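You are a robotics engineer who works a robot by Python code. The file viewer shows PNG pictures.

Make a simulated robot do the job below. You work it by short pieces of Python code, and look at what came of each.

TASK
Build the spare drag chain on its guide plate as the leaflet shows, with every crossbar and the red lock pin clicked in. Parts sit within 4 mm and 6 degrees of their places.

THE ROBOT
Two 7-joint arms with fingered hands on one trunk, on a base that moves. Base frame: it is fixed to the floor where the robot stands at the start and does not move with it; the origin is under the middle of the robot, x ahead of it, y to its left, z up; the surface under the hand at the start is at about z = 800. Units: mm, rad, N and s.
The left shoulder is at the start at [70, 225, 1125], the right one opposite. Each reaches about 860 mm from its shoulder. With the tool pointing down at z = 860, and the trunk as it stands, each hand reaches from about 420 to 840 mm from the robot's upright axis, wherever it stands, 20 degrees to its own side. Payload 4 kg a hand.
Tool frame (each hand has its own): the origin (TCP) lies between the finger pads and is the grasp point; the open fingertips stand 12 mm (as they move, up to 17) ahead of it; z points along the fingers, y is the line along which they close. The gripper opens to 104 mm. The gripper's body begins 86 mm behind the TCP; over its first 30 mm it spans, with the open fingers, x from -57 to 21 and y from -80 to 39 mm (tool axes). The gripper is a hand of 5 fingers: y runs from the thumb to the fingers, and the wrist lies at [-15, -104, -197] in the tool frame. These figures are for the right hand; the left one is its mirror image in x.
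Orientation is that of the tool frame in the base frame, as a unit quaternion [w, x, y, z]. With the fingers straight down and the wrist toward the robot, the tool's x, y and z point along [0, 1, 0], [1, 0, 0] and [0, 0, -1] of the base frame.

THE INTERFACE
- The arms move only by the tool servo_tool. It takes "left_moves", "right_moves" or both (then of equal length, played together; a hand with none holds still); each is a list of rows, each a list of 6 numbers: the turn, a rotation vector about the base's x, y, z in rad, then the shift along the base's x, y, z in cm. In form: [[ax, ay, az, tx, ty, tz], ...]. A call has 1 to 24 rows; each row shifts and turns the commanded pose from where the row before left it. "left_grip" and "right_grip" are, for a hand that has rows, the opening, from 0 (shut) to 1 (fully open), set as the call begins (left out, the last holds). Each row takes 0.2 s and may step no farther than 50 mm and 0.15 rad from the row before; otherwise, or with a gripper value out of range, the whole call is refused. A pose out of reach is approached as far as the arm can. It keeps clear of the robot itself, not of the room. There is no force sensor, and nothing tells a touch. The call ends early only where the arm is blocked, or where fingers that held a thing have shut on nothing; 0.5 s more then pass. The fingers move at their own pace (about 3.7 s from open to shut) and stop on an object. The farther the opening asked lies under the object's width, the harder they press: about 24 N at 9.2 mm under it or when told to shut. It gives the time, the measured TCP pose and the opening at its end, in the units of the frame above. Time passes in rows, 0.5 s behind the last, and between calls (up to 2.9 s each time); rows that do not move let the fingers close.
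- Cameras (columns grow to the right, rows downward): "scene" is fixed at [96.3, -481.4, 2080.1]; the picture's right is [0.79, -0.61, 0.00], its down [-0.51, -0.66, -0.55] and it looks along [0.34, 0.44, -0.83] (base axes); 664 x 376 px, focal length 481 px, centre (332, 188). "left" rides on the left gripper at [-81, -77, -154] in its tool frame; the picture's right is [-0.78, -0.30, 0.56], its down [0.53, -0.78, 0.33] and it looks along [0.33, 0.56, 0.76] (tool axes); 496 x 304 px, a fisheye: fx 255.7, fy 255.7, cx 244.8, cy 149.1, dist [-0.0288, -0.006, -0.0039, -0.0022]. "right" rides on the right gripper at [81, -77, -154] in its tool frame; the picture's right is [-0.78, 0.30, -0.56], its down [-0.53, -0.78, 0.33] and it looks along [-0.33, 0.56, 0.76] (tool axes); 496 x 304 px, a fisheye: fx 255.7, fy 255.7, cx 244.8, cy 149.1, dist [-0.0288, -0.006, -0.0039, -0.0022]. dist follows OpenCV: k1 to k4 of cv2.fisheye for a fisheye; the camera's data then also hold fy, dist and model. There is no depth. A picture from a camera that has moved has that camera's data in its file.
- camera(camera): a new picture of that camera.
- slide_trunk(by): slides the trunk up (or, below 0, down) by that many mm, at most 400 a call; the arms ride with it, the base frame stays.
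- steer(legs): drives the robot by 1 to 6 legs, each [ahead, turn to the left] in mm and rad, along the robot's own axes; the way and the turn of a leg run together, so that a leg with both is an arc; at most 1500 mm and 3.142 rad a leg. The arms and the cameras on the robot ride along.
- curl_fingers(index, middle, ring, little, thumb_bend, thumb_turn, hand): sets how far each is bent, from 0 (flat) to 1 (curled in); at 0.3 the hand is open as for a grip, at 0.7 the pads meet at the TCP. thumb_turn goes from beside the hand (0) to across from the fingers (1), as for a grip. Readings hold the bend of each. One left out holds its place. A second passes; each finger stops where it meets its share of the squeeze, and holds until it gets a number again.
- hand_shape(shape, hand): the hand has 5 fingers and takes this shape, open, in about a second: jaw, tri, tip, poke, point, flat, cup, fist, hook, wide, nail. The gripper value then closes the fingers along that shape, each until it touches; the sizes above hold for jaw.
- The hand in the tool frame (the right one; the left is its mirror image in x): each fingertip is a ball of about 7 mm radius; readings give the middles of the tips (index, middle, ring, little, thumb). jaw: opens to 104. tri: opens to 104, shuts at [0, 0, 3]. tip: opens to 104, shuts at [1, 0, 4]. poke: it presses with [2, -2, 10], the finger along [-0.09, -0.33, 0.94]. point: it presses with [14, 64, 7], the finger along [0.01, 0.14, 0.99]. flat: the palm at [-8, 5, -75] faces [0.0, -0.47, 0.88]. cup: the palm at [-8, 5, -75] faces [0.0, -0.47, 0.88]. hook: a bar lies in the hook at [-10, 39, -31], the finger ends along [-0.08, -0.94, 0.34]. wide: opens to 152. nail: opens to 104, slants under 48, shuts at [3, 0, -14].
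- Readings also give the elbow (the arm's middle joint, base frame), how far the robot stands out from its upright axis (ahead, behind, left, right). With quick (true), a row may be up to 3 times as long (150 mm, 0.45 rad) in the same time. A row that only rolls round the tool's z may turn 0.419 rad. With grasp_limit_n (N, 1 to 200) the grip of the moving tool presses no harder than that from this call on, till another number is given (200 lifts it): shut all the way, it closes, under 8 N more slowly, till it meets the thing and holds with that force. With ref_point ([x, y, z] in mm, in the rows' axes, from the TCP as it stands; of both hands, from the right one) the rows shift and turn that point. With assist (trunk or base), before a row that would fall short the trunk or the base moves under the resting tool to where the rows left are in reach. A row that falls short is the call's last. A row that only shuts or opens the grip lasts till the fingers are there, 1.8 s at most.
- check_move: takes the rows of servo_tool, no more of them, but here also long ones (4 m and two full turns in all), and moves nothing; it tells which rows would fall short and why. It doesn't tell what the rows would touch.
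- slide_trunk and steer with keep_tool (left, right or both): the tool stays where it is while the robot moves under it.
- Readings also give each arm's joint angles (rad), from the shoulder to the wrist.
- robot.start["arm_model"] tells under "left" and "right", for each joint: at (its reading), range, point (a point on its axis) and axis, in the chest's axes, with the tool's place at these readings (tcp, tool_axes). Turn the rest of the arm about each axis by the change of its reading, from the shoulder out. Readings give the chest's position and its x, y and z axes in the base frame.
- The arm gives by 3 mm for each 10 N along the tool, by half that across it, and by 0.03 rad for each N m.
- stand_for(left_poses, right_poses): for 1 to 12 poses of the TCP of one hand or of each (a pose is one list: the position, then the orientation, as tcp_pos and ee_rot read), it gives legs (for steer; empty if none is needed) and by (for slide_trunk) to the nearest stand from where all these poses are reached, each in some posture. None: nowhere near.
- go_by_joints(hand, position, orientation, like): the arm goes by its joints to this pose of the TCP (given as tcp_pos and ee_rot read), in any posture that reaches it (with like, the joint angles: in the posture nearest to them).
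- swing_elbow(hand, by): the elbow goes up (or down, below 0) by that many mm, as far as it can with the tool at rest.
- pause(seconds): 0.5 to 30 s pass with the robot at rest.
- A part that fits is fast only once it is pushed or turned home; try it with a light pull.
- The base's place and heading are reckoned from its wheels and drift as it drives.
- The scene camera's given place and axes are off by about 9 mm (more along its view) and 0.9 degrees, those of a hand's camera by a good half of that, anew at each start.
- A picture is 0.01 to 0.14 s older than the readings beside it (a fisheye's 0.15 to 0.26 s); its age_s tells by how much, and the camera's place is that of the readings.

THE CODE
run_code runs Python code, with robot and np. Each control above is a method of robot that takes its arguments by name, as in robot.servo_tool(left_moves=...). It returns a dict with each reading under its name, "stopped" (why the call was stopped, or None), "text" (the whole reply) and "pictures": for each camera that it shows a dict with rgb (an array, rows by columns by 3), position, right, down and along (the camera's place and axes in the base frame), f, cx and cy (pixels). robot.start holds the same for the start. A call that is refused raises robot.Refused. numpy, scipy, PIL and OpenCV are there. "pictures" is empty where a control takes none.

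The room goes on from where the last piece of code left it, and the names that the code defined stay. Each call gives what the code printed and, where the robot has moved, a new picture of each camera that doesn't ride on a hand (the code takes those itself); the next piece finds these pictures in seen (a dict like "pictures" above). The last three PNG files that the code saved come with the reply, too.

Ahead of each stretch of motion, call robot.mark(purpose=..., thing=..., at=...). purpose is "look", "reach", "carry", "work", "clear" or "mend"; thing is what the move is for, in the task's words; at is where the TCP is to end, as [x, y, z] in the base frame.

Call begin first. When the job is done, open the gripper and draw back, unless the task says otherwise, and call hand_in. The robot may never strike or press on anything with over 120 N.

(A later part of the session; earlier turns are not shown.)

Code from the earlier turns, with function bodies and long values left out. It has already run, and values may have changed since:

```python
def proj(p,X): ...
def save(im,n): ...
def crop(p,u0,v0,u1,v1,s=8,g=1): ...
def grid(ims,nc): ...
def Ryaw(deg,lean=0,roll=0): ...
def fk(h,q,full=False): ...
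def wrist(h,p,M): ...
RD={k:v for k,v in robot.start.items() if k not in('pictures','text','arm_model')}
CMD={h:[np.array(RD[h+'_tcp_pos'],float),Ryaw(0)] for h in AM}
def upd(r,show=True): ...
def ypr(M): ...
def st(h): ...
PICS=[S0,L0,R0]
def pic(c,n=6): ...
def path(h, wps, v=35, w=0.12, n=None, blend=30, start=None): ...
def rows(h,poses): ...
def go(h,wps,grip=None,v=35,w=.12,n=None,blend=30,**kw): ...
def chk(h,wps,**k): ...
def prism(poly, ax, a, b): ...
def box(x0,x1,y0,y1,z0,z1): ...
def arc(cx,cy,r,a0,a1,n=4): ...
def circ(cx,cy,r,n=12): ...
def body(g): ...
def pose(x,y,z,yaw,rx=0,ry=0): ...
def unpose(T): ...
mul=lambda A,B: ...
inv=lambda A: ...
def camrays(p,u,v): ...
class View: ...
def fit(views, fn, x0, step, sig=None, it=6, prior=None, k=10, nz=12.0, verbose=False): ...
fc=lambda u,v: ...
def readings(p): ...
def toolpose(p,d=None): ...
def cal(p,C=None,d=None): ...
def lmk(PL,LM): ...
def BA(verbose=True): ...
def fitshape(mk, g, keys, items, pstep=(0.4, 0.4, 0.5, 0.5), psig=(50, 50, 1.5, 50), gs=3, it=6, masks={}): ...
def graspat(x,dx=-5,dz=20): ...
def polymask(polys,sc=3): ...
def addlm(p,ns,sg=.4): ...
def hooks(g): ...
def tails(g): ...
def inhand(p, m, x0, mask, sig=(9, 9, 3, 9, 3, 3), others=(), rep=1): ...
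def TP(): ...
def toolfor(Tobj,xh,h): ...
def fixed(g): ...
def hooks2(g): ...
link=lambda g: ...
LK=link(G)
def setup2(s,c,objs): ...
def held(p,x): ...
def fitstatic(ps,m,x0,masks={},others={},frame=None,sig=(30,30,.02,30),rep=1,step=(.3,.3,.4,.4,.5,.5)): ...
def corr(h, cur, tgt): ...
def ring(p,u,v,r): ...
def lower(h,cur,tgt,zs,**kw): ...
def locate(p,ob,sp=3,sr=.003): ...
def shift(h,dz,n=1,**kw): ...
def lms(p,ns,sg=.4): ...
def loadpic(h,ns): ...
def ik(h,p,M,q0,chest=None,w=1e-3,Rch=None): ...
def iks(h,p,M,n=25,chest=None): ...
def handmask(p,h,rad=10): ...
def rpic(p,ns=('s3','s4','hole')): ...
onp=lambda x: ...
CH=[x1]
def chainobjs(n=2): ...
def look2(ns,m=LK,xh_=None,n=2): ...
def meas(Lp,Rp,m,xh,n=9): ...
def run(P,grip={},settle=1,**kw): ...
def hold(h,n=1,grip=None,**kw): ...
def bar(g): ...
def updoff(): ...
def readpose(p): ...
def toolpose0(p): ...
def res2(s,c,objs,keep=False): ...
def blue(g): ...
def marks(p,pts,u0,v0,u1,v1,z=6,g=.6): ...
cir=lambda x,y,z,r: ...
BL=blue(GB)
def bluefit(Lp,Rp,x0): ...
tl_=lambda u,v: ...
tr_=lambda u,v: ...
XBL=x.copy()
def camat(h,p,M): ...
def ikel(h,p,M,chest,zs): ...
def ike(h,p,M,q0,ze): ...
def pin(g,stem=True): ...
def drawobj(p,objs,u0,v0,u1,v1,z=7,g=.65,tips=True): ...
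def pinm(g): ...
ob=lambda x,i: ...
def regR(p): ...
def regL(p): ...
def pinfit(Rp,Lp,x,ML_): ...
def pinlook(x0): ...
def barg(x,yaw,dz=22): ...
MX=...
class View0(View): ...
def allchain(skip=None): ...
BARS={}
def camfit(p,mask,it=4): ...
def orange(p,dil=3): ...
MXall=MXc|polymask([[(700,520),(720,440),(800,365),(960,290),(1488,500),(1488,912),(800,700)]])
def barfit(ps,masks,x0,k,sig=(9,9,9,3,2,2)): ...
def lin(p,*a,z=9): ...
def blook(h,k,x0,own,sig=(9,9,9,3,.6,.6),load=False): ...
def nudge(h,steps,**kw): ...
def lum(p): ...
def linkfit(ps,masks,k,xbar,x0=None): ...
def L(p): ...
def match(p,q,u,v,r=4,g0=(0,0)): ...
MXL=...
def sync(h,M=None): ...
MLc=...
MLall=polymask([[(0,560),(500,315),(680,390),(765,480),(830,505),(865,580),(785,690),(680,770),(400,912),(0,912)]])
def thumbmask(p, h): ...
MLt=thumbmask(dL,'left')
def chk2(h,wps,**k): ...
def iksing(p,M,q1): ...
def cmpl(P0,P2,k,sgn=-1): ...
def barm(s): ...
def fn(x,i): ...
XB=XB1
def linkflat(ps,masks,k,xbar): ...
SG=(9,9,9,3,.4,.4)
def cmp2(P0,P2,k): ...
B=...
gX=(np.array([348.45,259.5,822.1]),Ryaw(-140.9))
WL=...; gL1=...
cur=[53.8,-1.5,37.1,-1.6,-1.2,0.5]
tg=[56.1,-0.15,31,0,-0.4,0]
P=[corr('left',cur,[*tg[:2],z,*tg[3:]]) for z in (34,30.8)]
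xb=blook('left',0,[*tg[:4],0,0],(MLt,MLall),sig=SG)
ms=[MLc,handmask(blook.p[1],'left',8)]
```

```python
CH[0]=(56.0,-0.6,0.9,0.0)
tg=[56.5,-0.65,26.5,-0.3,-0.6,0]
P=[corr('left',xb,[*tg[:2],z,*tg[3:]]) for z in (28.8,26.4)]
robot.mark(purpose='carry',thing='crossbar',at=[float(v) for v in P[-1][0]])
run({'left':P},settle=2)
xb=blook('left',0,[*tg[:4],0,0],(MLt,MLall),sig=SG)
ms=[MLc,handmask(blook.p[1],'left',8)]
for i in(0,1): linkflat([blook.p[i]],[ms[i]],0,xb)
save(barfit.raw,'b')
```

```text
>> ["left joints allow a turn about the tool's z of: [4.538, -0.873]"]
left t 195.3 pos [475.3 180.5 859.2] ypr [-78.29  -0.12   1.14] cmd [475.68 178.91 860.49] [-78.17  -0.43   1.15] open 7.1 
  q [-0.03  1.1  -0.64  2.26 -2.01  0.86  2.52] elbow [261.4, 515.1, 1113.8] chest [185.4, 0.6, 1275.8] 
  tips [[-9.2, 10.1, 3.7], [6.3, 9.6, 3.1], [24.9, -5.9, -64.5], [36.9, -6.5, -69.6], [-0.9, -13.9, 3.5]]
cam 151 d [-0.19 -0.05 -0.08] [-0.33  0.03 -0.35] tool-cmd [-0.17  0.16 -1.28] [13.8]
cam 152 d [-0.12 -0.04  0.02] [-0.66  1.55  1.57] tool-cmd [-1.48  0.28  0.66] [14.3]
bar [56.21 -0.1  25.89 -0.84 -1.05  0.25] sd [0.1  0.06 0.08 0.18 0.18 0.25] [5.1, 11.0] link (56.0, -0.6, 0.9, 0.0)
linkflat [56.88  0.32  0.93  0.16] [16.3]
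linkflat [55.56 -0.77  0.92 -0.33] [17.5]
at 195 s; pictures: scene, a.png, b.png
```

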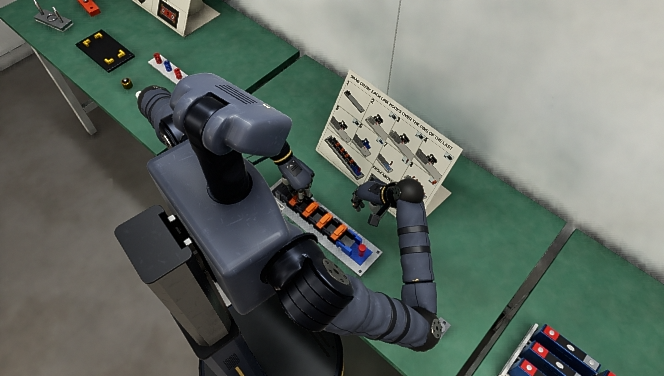

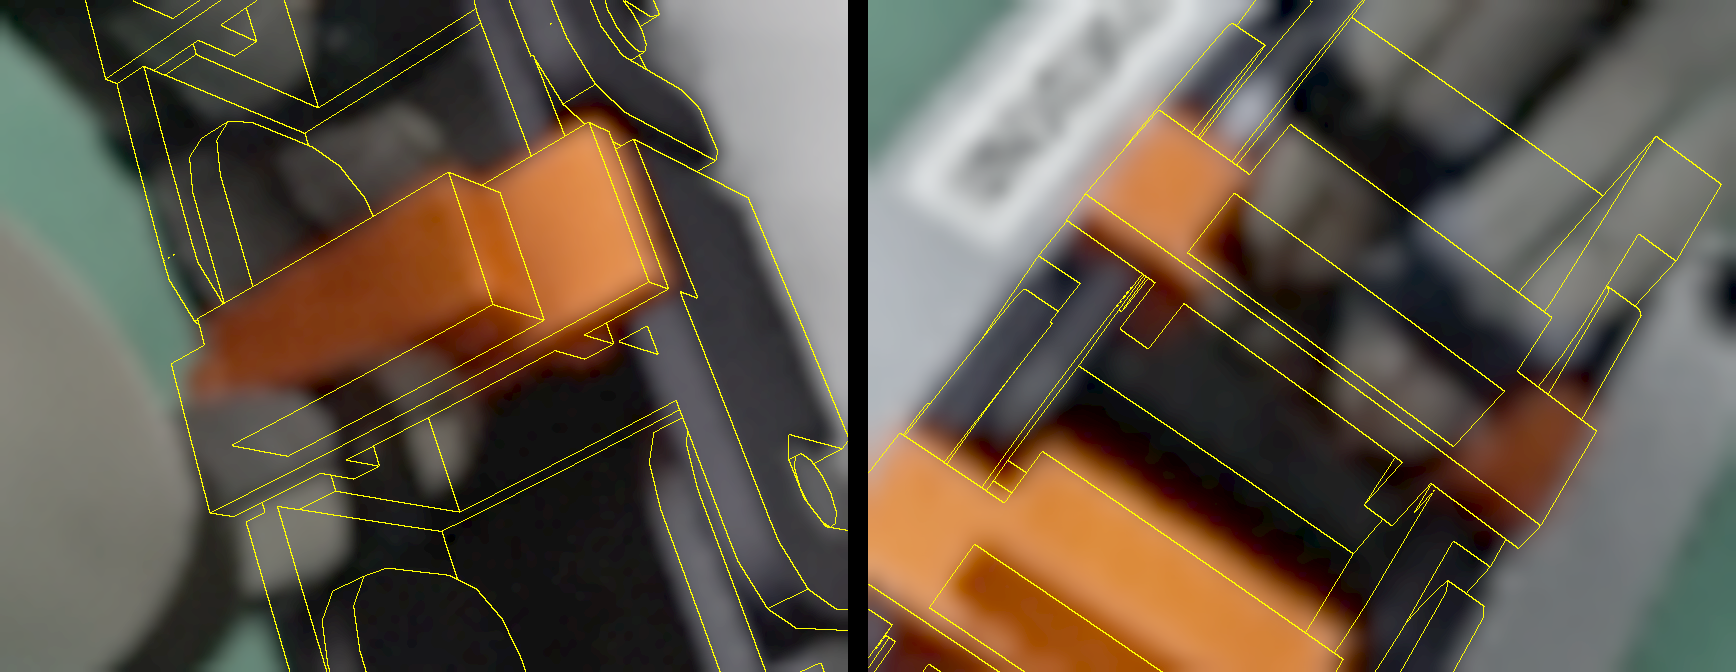

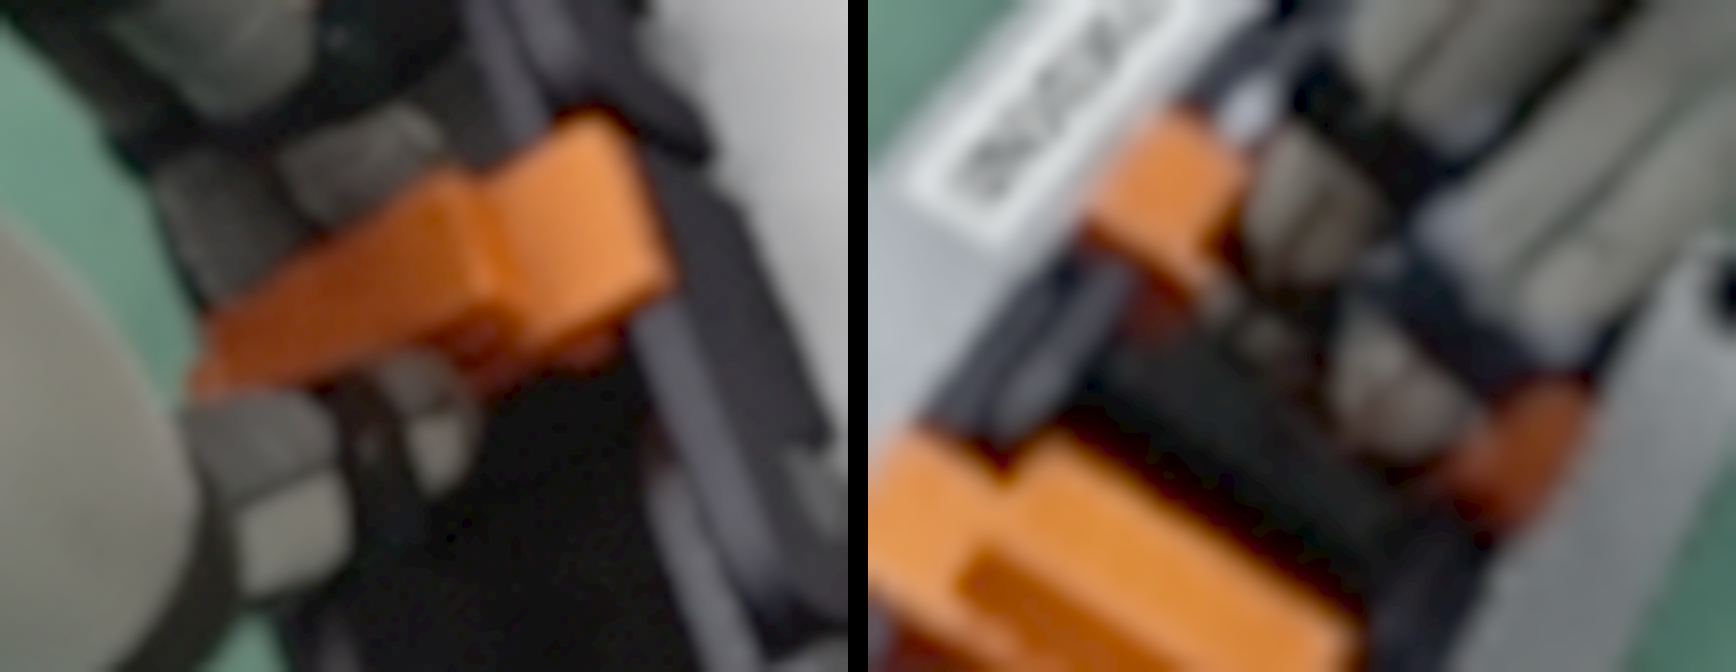

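```python
P0=blook.p
robot.mark(purpose='work',thing='crossbar',at=[float(v) for v in CMD['left'][0]+[0,0,-4]])
nudge('left',[(.5,0,-1.2),(.6,0,-3.5),(.6,0,-7),(.6,0,-10.5)],settle=2)
xb=blook('left',0,[56.3,0,23.5,0,0,0],(MLt,MLall),sig=SG,load=True)
lk=linkflat(blook.p,[MLc,handmask(blook.p[1],'left',8)],0,xb); save(barfit.raw,'b')
```

```text
>> ["left joints allow a turn about the tool's z of: [4.538, -0.873]"]
left t 196.9 pos [476.1 178.  857.5] ypr [-78.3   -0.37   1.34] cmd [475.79 178.32 849.99] [-78.17  -0.43   1.15] open 7.5 
  q [-0.03  1.09 -0.65  2.25 -2.02  0.86  2.51] elbow [261.3, 510.9, 1111.0] chest [184.8, 1.0, 1276.2] 
  tips [[-9.4, 7.1, 3.2], [8.0, 8.9, 2.4], [24.9, -5.9, -64.5], [36.9, -6.5, -69.6], [-0.6, -15.1, 3.0]]
cam 153 d [-0.1   0.22 -0.13] [-1.33  0.87 -0.31] tool-cmd [-0.49 -0.39  6.52] [13.7]
cam 154 d [-0.12  0.09  0.05] [-1.58  1.9   1.49] tool-cmd [-2.4   0.64  0.58] [14.2]
bar [56.15 -0.01 23.49 -0.01 -1.98 -0.48] sd [0.09 0.06 0.08 0.16 0.18 0.26] [5.1, 11.8] link (56.0, -0.6, 0.9, 0.0)
linkflat [56.46  0.21  0.97 -0.74] [13.0, 17.8]
at 197 s; pictures: scene, a.png, b.png
```

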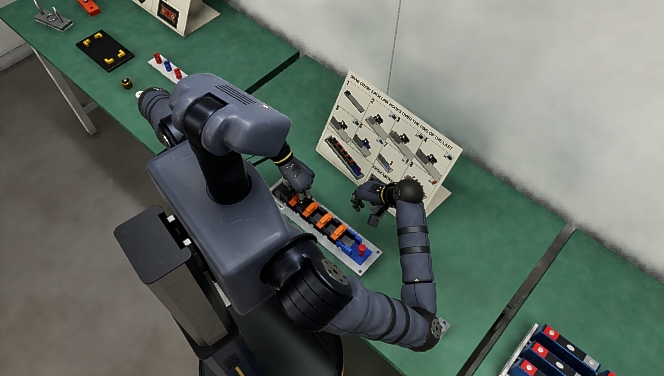

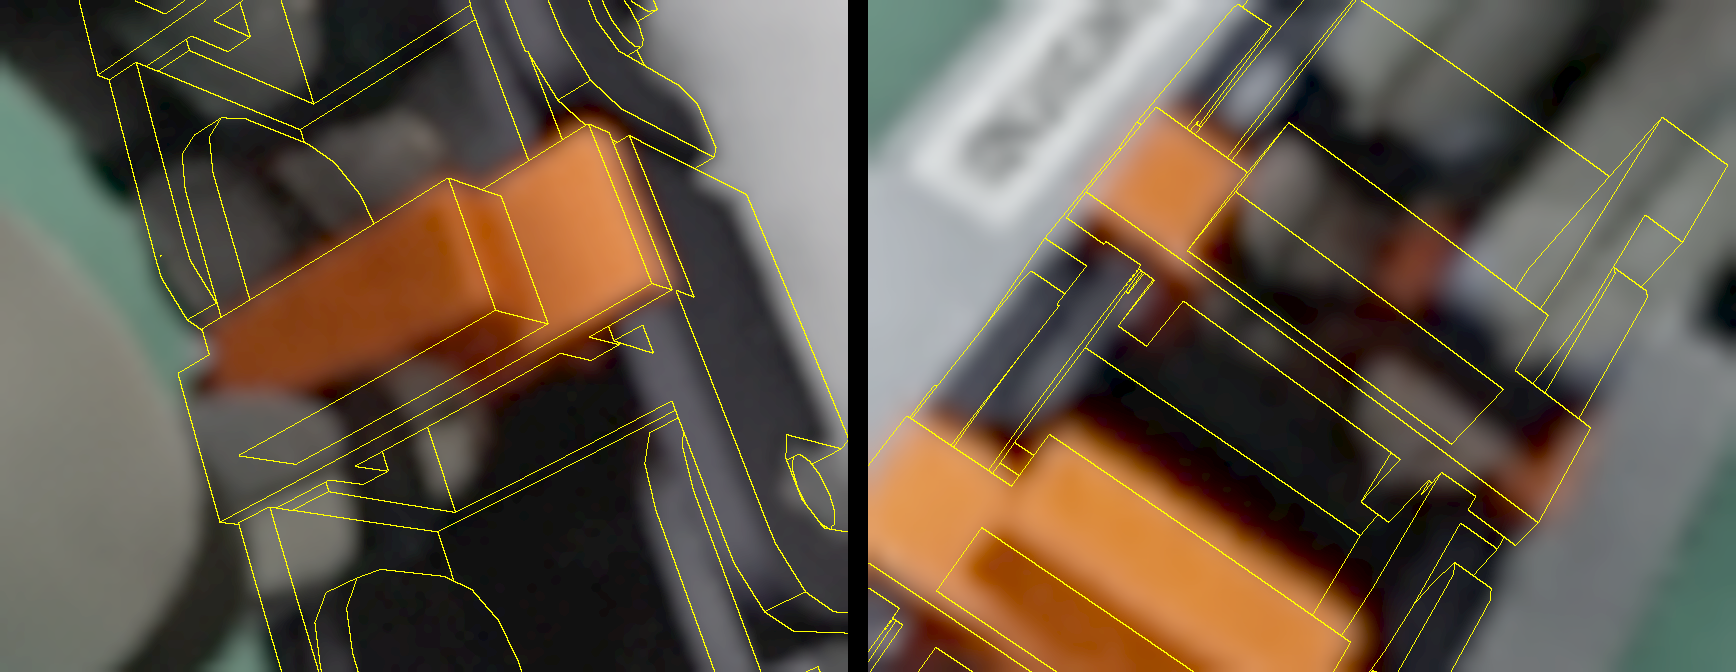

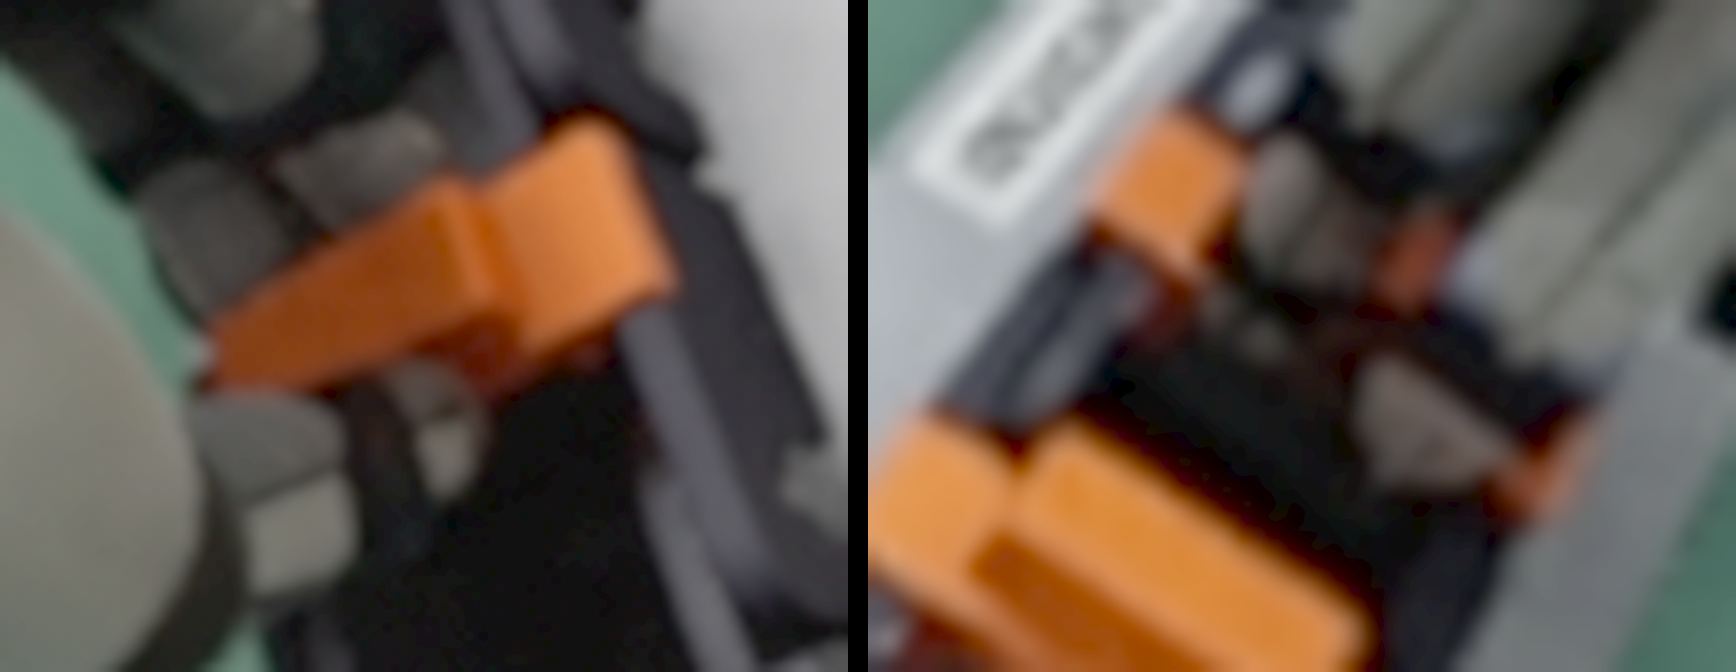

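```python
P1=blook.p; xba=xb.copy(); CH[0]=(56.1,0.2,0.9,0.0)
robot.mark(purpose='work',thing='crossbar',at=[float(v) for v in CMD['left'][0]+[0,0,11.5]])
nudge('left',[(0,0,6),(0,0,11.7)],settle=2)
xb2=blook('left',0,[56.2,0,26.5,0,0,0],(MLt,MLall),sig=SG,load=True)
save(cmp2(P1,blook.p,0),'b')
ms=[MLc,handmask(blook.p[1],'left',8)]
linkfit(P1,ms,0,xba,[56.1,.2,2,0,0,0]);linkfit(blook.p,ms,0,xb2,[56.1,.2,2,0,0,0])
```

```text
>> ["left joints allow a turn about the tool's z of: [4.538, -0.873]"]
left t 197.8 pos [475.7 179.2 862.4] ypr [-78.3   -0.23   1.13] cmd [475.79 178.32 861.69] [-78.17  -0.43   1.15] open 7.3 
  q [-0.03  1.1  -0.64  2.27 -2.02  0.87  2.52] elbow [265.3, 513.5, 1112.4] chest [185.3, 1.2, 1274.7] 
  tips [[-9.4, 7.1, 3.2], [7.5, 9.4, 3.7], [24.9, -5.9, -64.5], [36.9, -6.5, -69.6], [-0.4, -15.1, 3.2]]
cam 155 d [-0.11  0.02 -0.  ] [-0.86  0.72 -1.26] tool-cmd [-0.04 -0.64 -0.83] [13.4]
cam 156 d [-0.15 -0.02  0.01] [-0.79  1.46  1.86] tool-cmd [-1.61  0.19  0.95] [14.8]
bar [56.55 -0.35 27.22 -0.94 -2.93 -0.05] sd [0.09 0.06 0.07 0.15 0.16 0.25] [5.0, 11.0] link (56.1, 0.2, 0.9, 0.0)
barcorner (array([ 1.23, -0.32]), np.float64(0.999)) if left 3 mm behind [1.83 0.9 ]
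barcorner2 (array([0.83, 0.18]), np.float64(0.998)) if left 3 mm behind [1.79 0.69]
linkbottom (array([2.2 , 0.33]), np.float64(0.998)) if left 3 mm behind [1.38 0.68]
linkbottom2 (array([-0.25, -3.85]), np.float64(0.999)) if left 3 mm behind [1.31 0.4 ]
hook (array([2.82, 1.51]), np.float64(0.908)) if left 3 mm behind [1.58 0.11]
plate edge (array([3.83, 5.12]), np.float64(0.999)) if left 3 mm behind [1.12 0.75]
link [56.47  0.34  1.13 -0.21 -0.22  0.19] sd [0.18 0.09 0.18 0.18 0.18 0.45] [12.7, 18.2] bar in link [-0.38 -0.43 22.36]
link [57.46  0.08  4.91 -1.02  0.08  8.99] sd [0.17 0.08 0.18 0.15 0.19 0.46] [12.9, 18.0] bar in link [-4.37 -0.42 21.9 ]
at 198 s; pictures: scene, a.png, b.png
```

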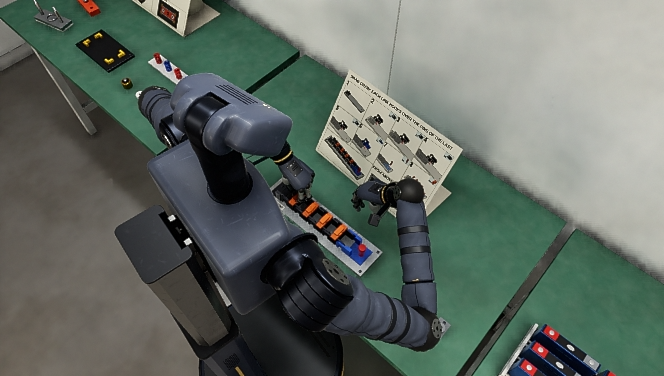

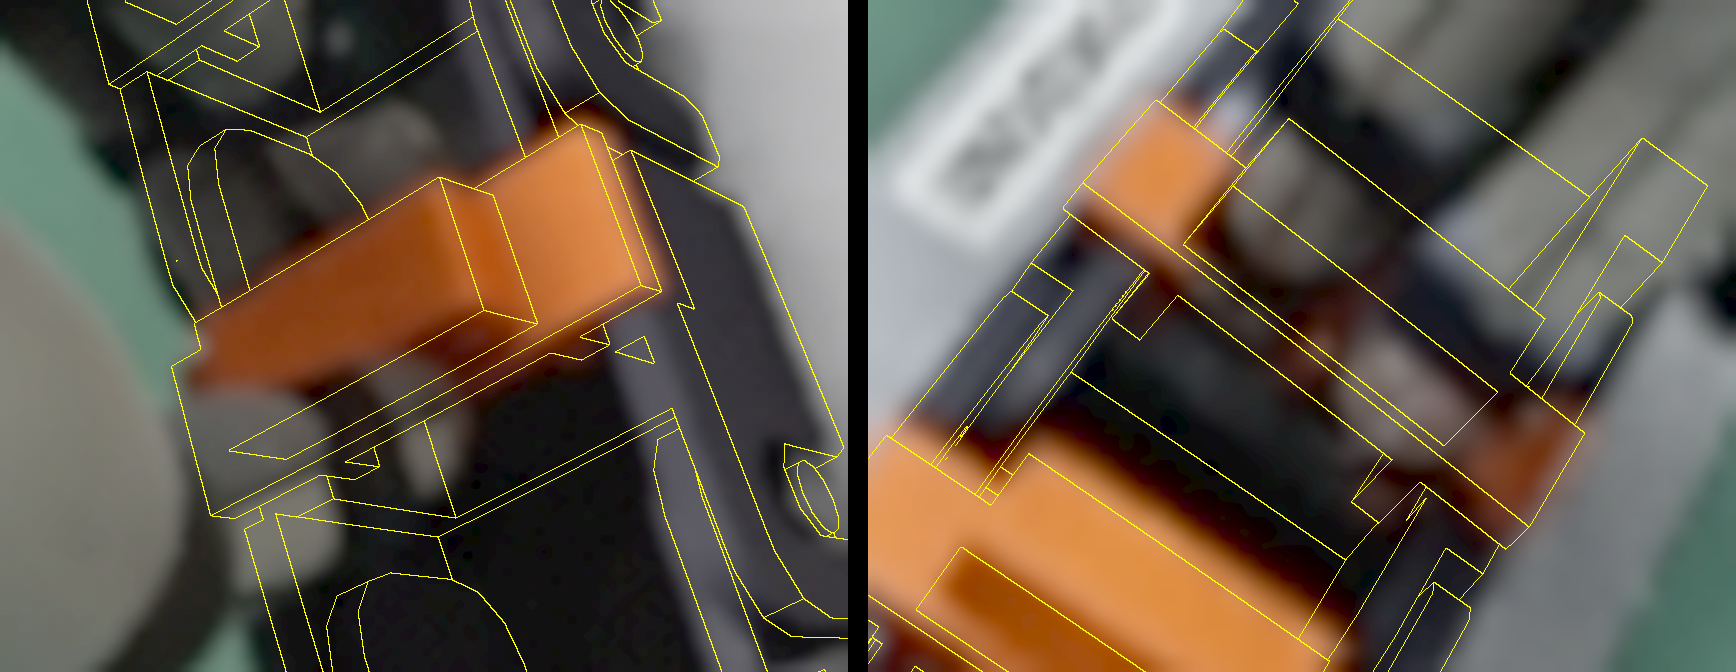

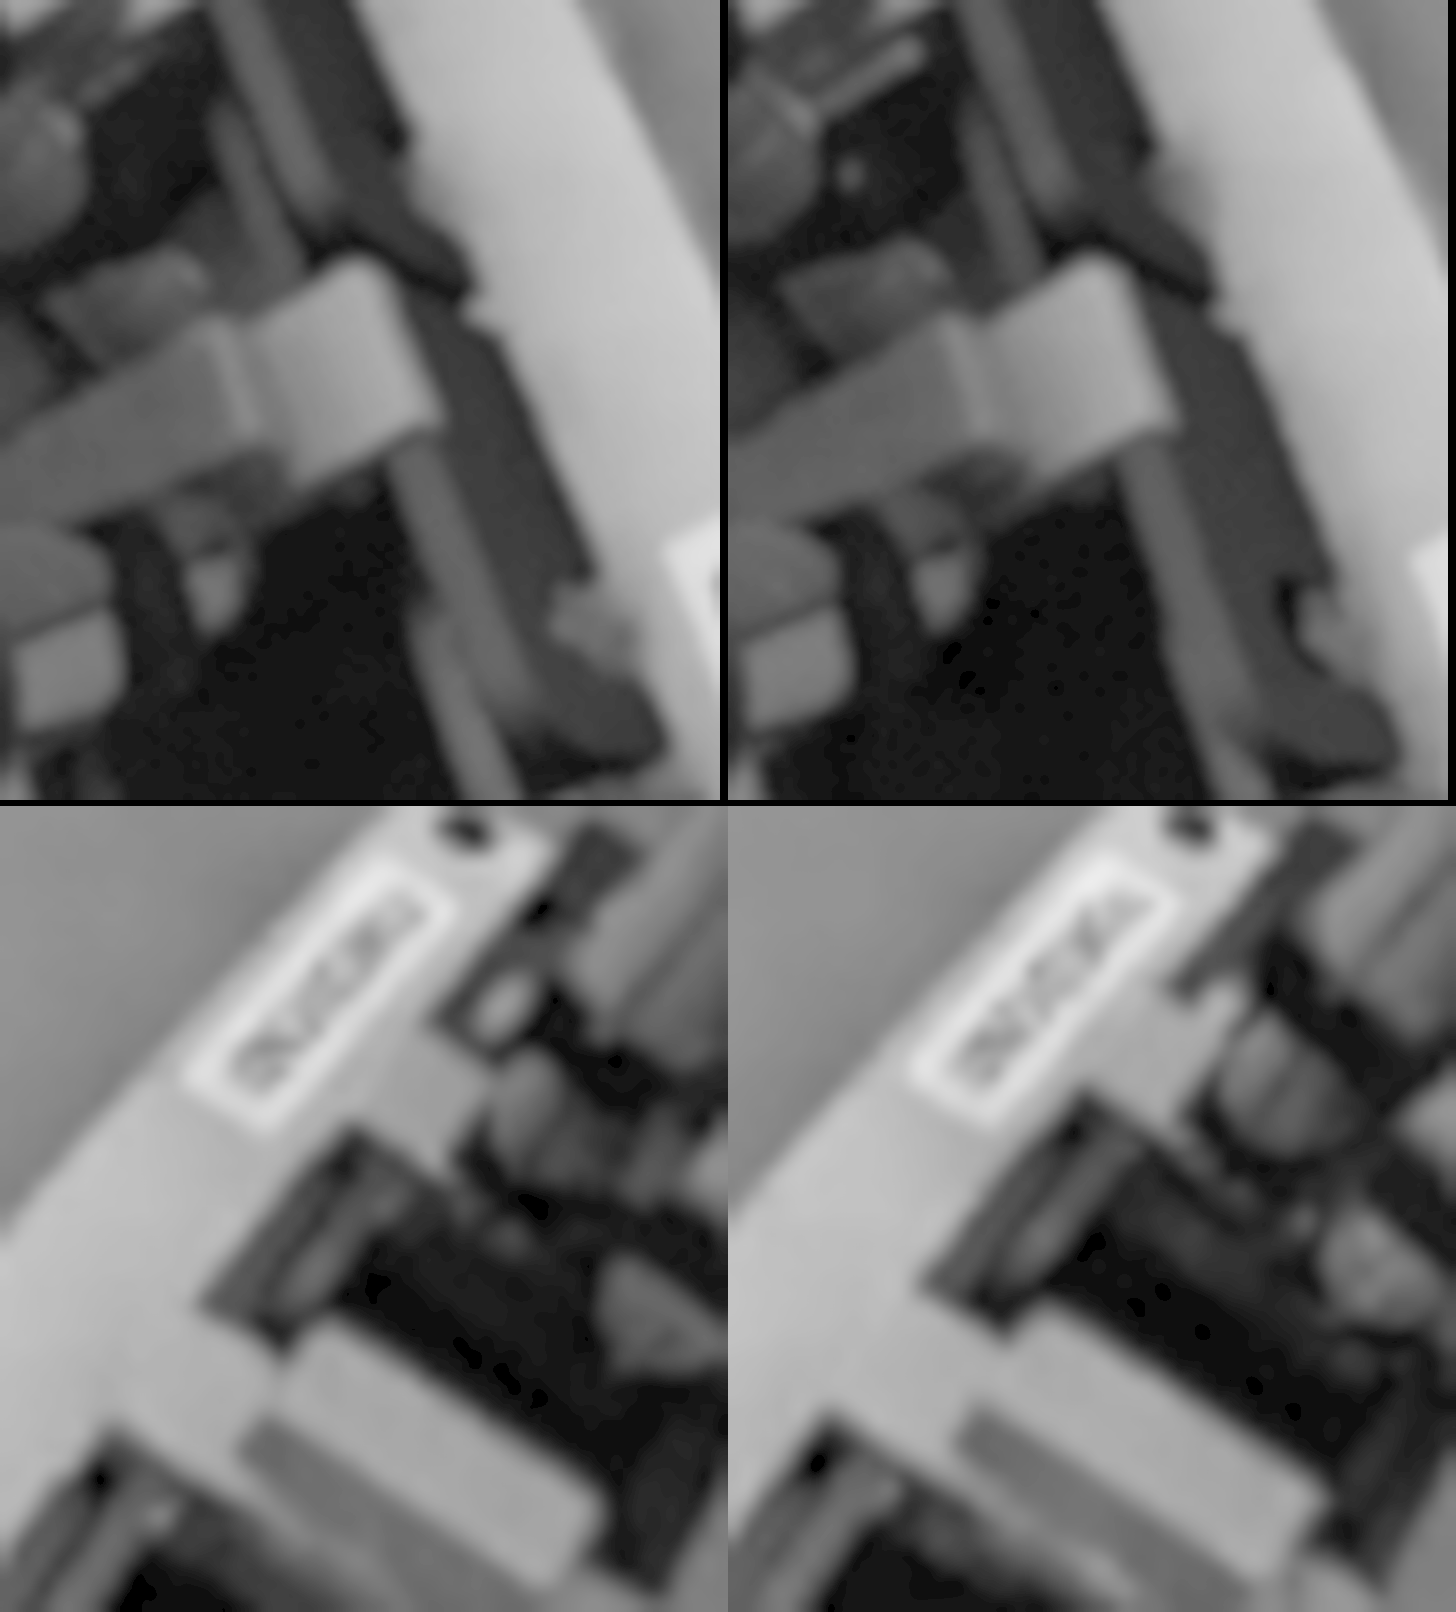

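```python
robot.mark(purpose='work',thing='crossbar',at=[float(v) for v in CMD['left'][0]+[0,0,-5]])
nudge('left',[(0,0,-3.7),(0,0,-7.5)],settle=1)
fL=(np.array([440,275,945.]),Ryaw(-76))
robot.mark(purpose='clear',thing='crossbar',at=[float(v) for v in fL[0]])
run({'left':[(CMD['left'][0]+[0,0,2],CMD['left'][1])]*3},{'left':0.3},settle=1)
BARS[0]=[56.2,0.1,23.2,0,-.5,0]
WL=[(CMD['left'][0]+[0,0,42],None),fL]; t=chk2('left',WL,blend=20); print(t)
if RD['left_opening']>20 and t.startswith('every'): go('left',WL,settle=2,blend=20)
A=pic('left',10);B=pic('right',10);S=pic('scene',10)
A['d']=np.zeros(6); camfit(A,MXL|orange(A),it=5)
B['T0']=blook.ref['right']['T0']; B['d']=blook.ref['right']['d'].copy(); camfit(B,MX|orange(B),it=3)
save(grid([crop(p,0,0,496,304,2,.6) for p in (A,B)],2),'a')
save(crop(S,255,160,395,290,9,.6),'b')
save(grid([crop(B,45,0,260,290,4,.55),drawobj(B,allchain(),45,0,260,290,4,.55)],2),'c')
```

```text
>> ["left joints allow a turn about the tool's z of: [4.538, -0.873]"]
left t 198.5 pos [477.1 177.1 857.1] ypr [-78.3   -0.37   1.34] cmd [475.79 178.32 854.19] [-78.17  -0.43   1.15] open 6.6 
  q [-0.03  1.09 -0.64  2.25 -2.02  0.86  2.51] elbow [262.1, 512.8, 1111.0] chest [185.6, 2.1, 1275.8] 
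  tips [[-8.7, 7.8, 2.5], [7.5, 9.4, 3.7], [24.9, -5.9, -64.5], [36.9, -6.5, -69.6], [-0.6, -14.6, 2.7]]
>> ["left joints allow a turn about the tool's z of: [4.538, -0.873]"]
left t 199.8 pos [476.1 178.7 856.3] ypr [-78.41  -0.22   1.01] cmd [475.79 178.32 856.19] [-78.17  -0.43   1.15] open 31.6 
  q [-0.03  1.09 -0.65  2.25 -2.02  0.86  2.51] elbow [262.6, 513.3, 1111.5] chest [184.9, 1.1, 1276.6] 
  tips [[-8.6, 22.3, 4.0], [8.3, 22.7, 3.8], [25.3, -6.6, -58.9], [36.7, -8.5, -66.3], [-0.5, -24.5, 3.4]]
every row is in reach
>> ["left joints allow a turn about the tool's z of: [3.142, -0.349]"]
left t 201.7 pos [442.6 275.1 944.7] ypr [-75.86   0.11   0.01] cmd [440. 275. 945.] [-76.  -0.   0.] open 32.2 
  q [-0.07  1.85 -0.71  2.4  -1.2   0.35  2.02] elbow [271.6, 544.9, 1350.8] chest [185.1, 0.8, 1276.4] 
  tips [[-8.4, 23.4, 4.5], [9.4, 23.0, 4.0], [24.8, -7.2, -55.1], [36.4, -7.9, -62.3], [-0.5, -24.5, 3.4]]
cam 157 d [-0.04  0.1  -0.1 ] [-1.15  0.79 -0.67] tool-cmd [ 0.6   0.29 -1.12] [11.7]
cam 158 d [-0.1  -0.02  0.01] [-0.78  1.76  1.44] tool-cmd [-1.6   0.5   0.53] [14.9]
at 202 s; pictures: scene, a.png, b.png, c.png
```

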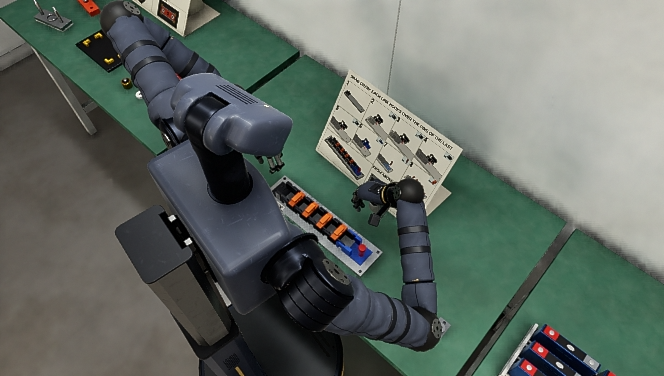

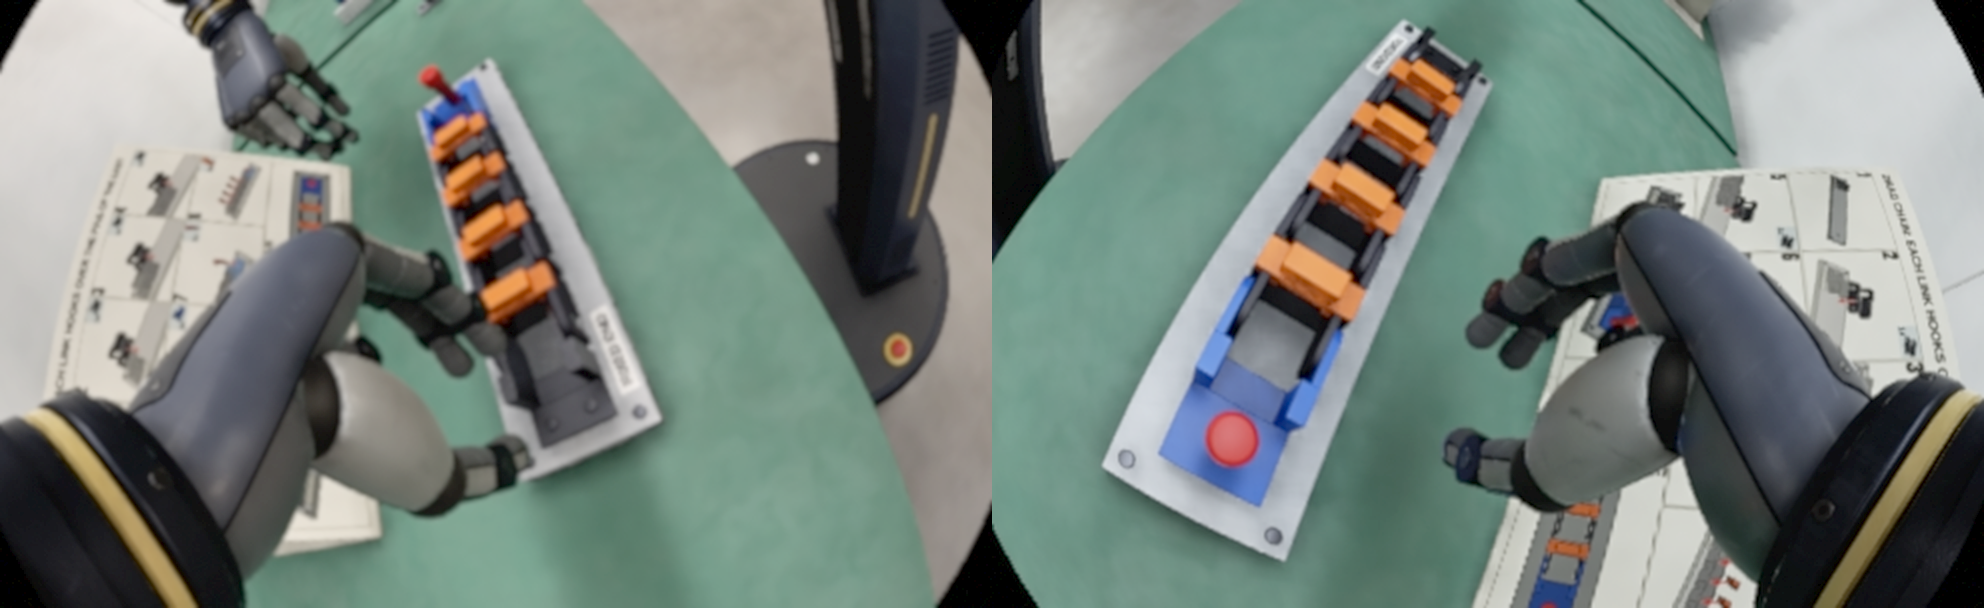

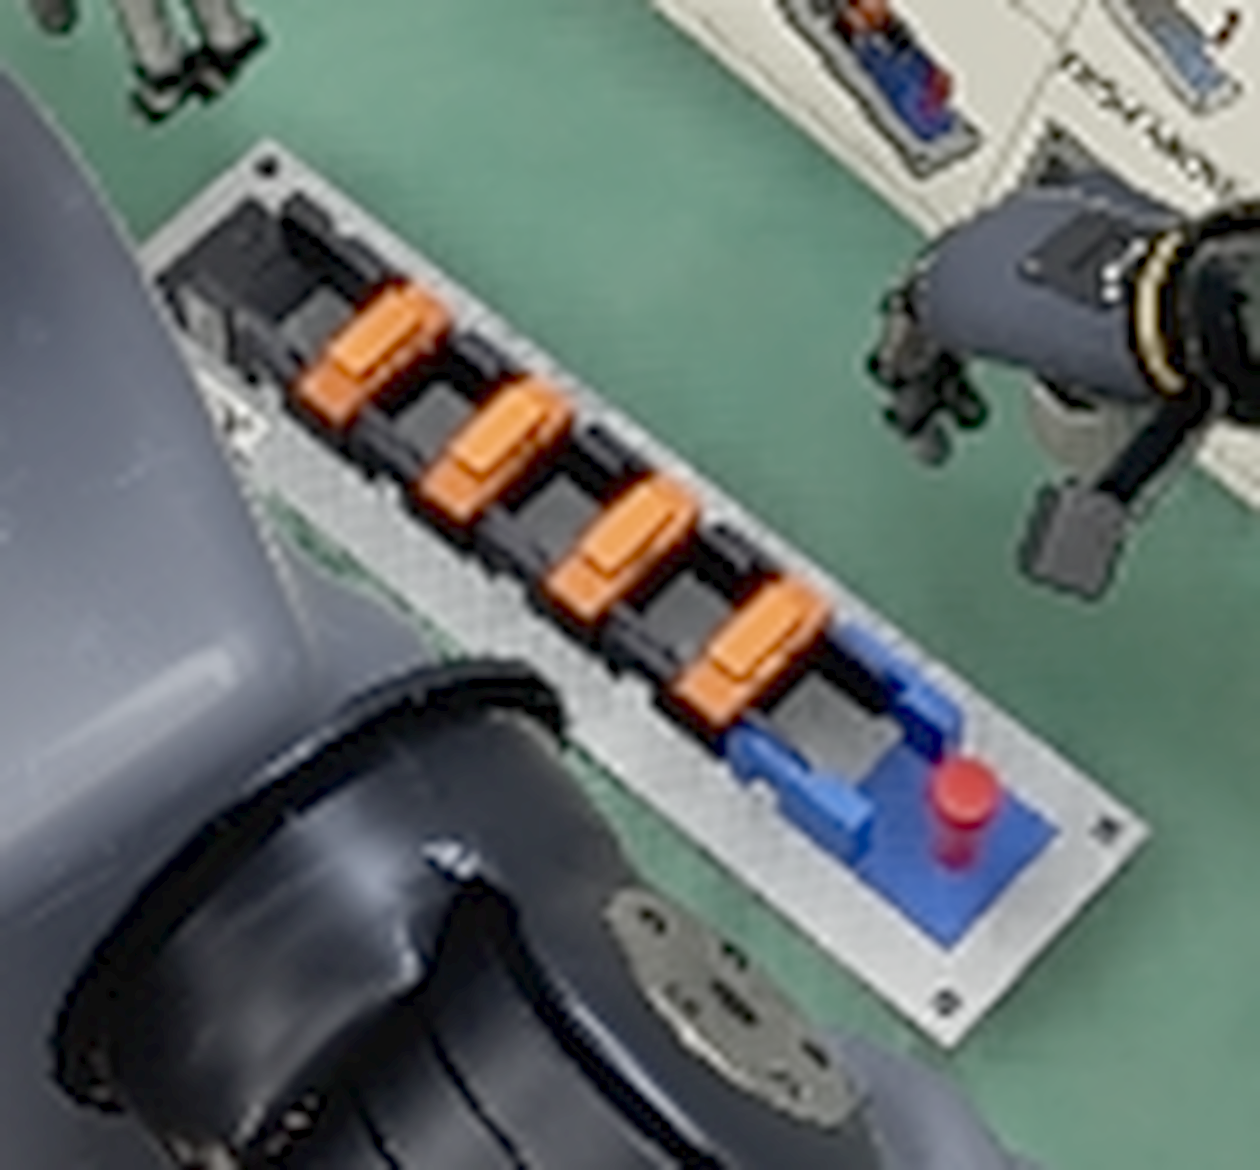

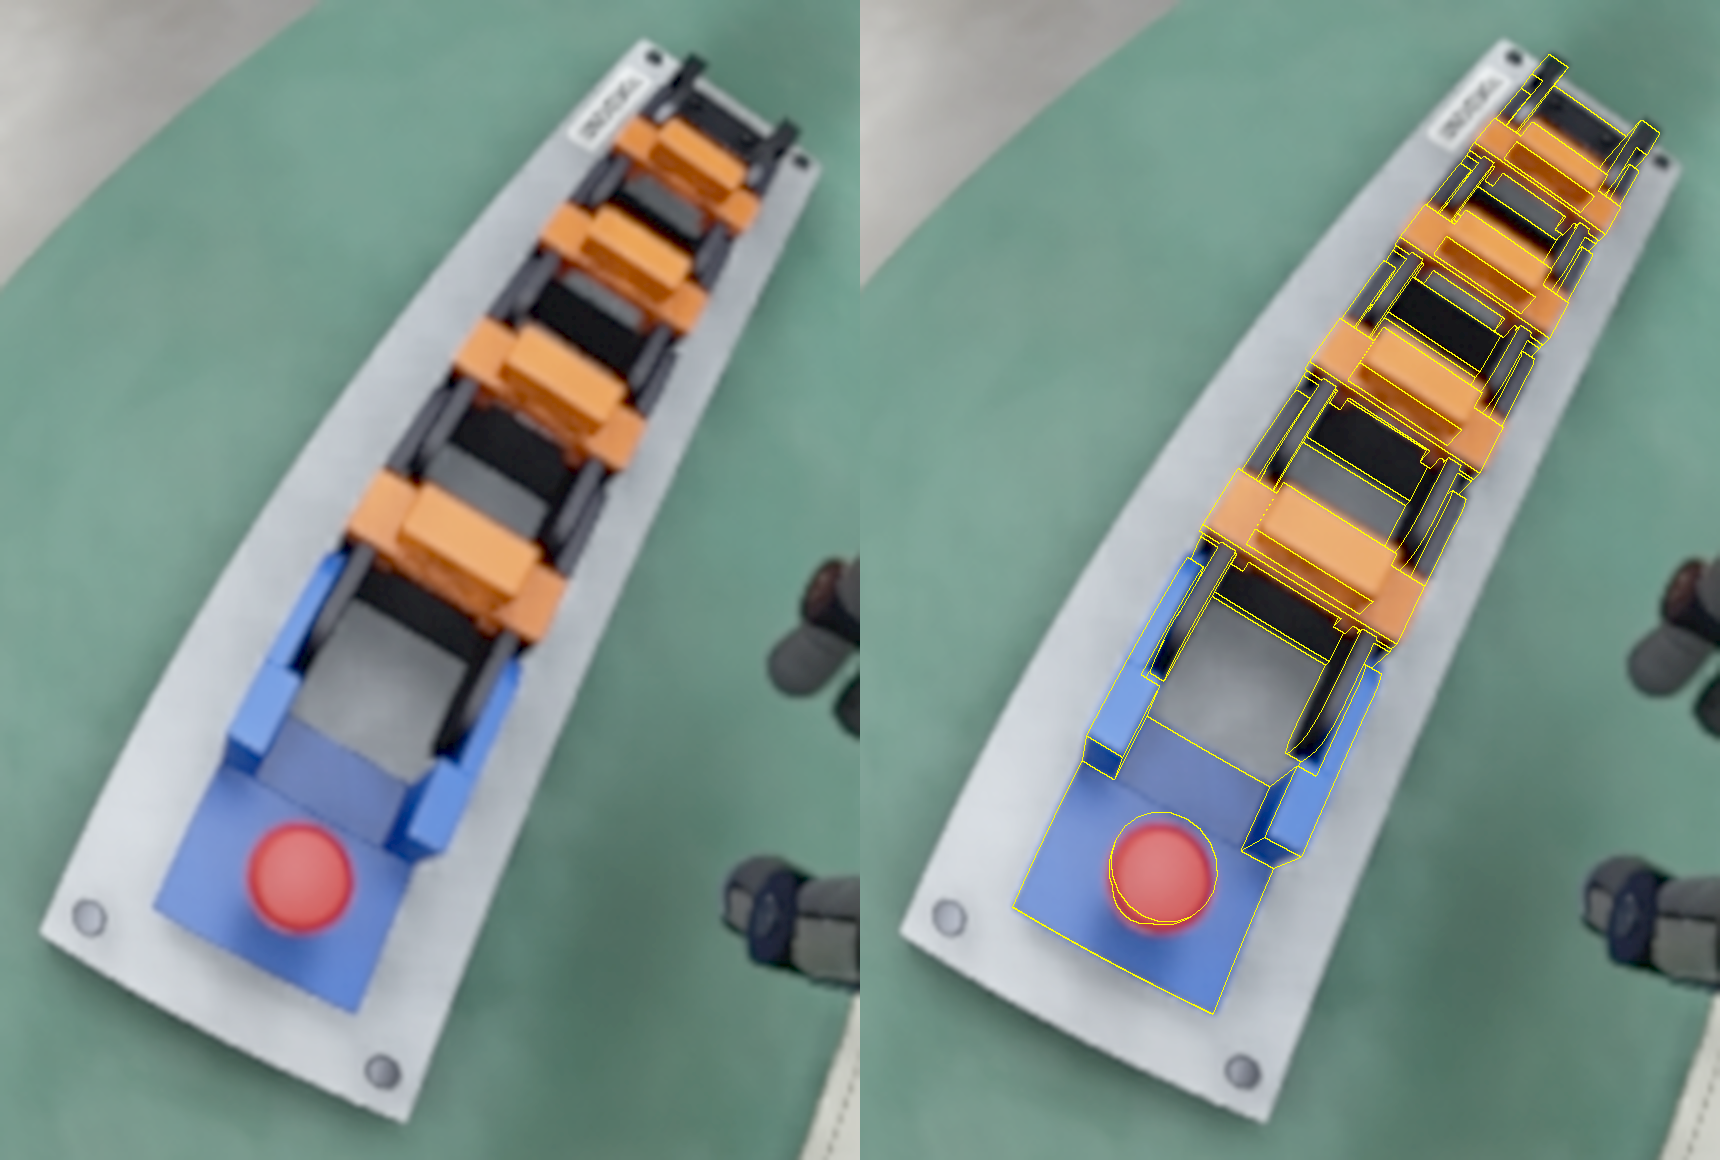

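```python
al=allchain(); mk={A['id']:MXL,B['id']:MX}
for k in range(4):
    ot=al[:7]+[(XB,onp(x)) for j,x in BARS.items() if j!=k]
    fitstatic([A,B],XB,[*BARS[k][:4],0,0],mk,{A['id']:ot,B['id']:ot},frame=TP(),sig=(3,3,3,3,2,2))
ot=al[:5]+al[6:]; print('blue was',XBL); fitstatic([A,B],BL,[*XBL[:4],0,0],mk,{A['id']:ot,B['id']:ot},frame=TP(),sig=(3,3,3,3,2,2))
ot=al[5:6]; xpin=fitstatic([A,B],al[6][0],[309.8,.6,5.5,0,0,0],mk,{A['id']:ot,B['id']:ot},frame=TP(),sig=(3,3,3,.1,3,3),rep=2)
S0=robot.start['pictures']['scene']
save(grid([crop(S0,0,0,664,376,2,.8),crop(S,0,0,664,376,2,.8)],1),'a')
save(grid([crop(A,195,20,340,250,5,.55),drawobj(A,al[:6]+[(al[6][0],onp(xpin))]+al[7:],195,20,340,250,5,.55)],2),'b')
# best earlier view of the leaflet's finished picture
X=np.array([690,190,850.]); sc=[]
for p in PICS:
    if p['cam']=='scene': continue
    try: c=cal(p)
    except Exception: continue
    u,v=proj(c,X); d=np.linalg.norm(X-c['position']); m=(MXall if p['cam']=='right' else MLall)
    if 50<u<446 and 45<v<260 and not m[int(v)-35:int(v)+35,int(u)-35:int(u)+35].any(): sc.append((d,p['id'],int(u),int(v)))
sc.sort(); print(sc[:12])
sel=[];[sel.append(s) for s in sc if all(abs(s[2]-t[2])+abs(s[3]-t[3])>15 for t in sel)]
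if sel: save(grid([crop(PICS[i],max(u-70,0),max(v-60,0),u+70,v+60,6,.8) for d,i,u,v in sel[:4]],2),'c')
```

```text
static [157, 158] [56.36 -0.58 24.2  -0.02  0.23 -0.85] [8.8, 17.1]
static [157, 158] [111.81  -0.54  24.17   1.18   0.07  -0.35] [8.9, 16.6]
static [157, 158] [167.72   0.74  23.98 180.48   0.51   0.93] [8.8, 16.3]
static [157, 158] [223.77   0.84  23.98 180.26   0.55   0.93] [8.7, 16.6]
blue was [279.84   0.65   0.58  -0.31   0.22   0.58]
static [157, 158] [280.09   0.41   1.65   0.19  -0.33  -0.83] [8.4, 14.9]
static [157, 158] [313.23   0.62   6.37   0.03   0.7   -3.35] [29.7, 16.9]
[(np.float64(343.43075786634375), 18, 321, 55), (np.float64(344.0806855858288), 14, 320, 54), (np.float64(344.3131242771223), 13, 320, 55), (np.float64(344.40721069494793), 15, 320, 55), (np.float64(344.5446677417313), 27, 173, 58), (np.float64(345.457578964522), 17, 320, 57), (np.float64(345.82922055682405), 16, 319, 56), (np.float64(359.5083425067274), 25, 189, 70), (np.float64(364.32548086721926), 23, 196, 70), (np.float64(442.58781391029163), 2, 97, 127), (np.float64(477.4310599773038), 48, 214, 93), (np.float64(477.8847721799228), 55, 214, 93)]
at 202 s; pictures: a.png, b.png, c.png
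```

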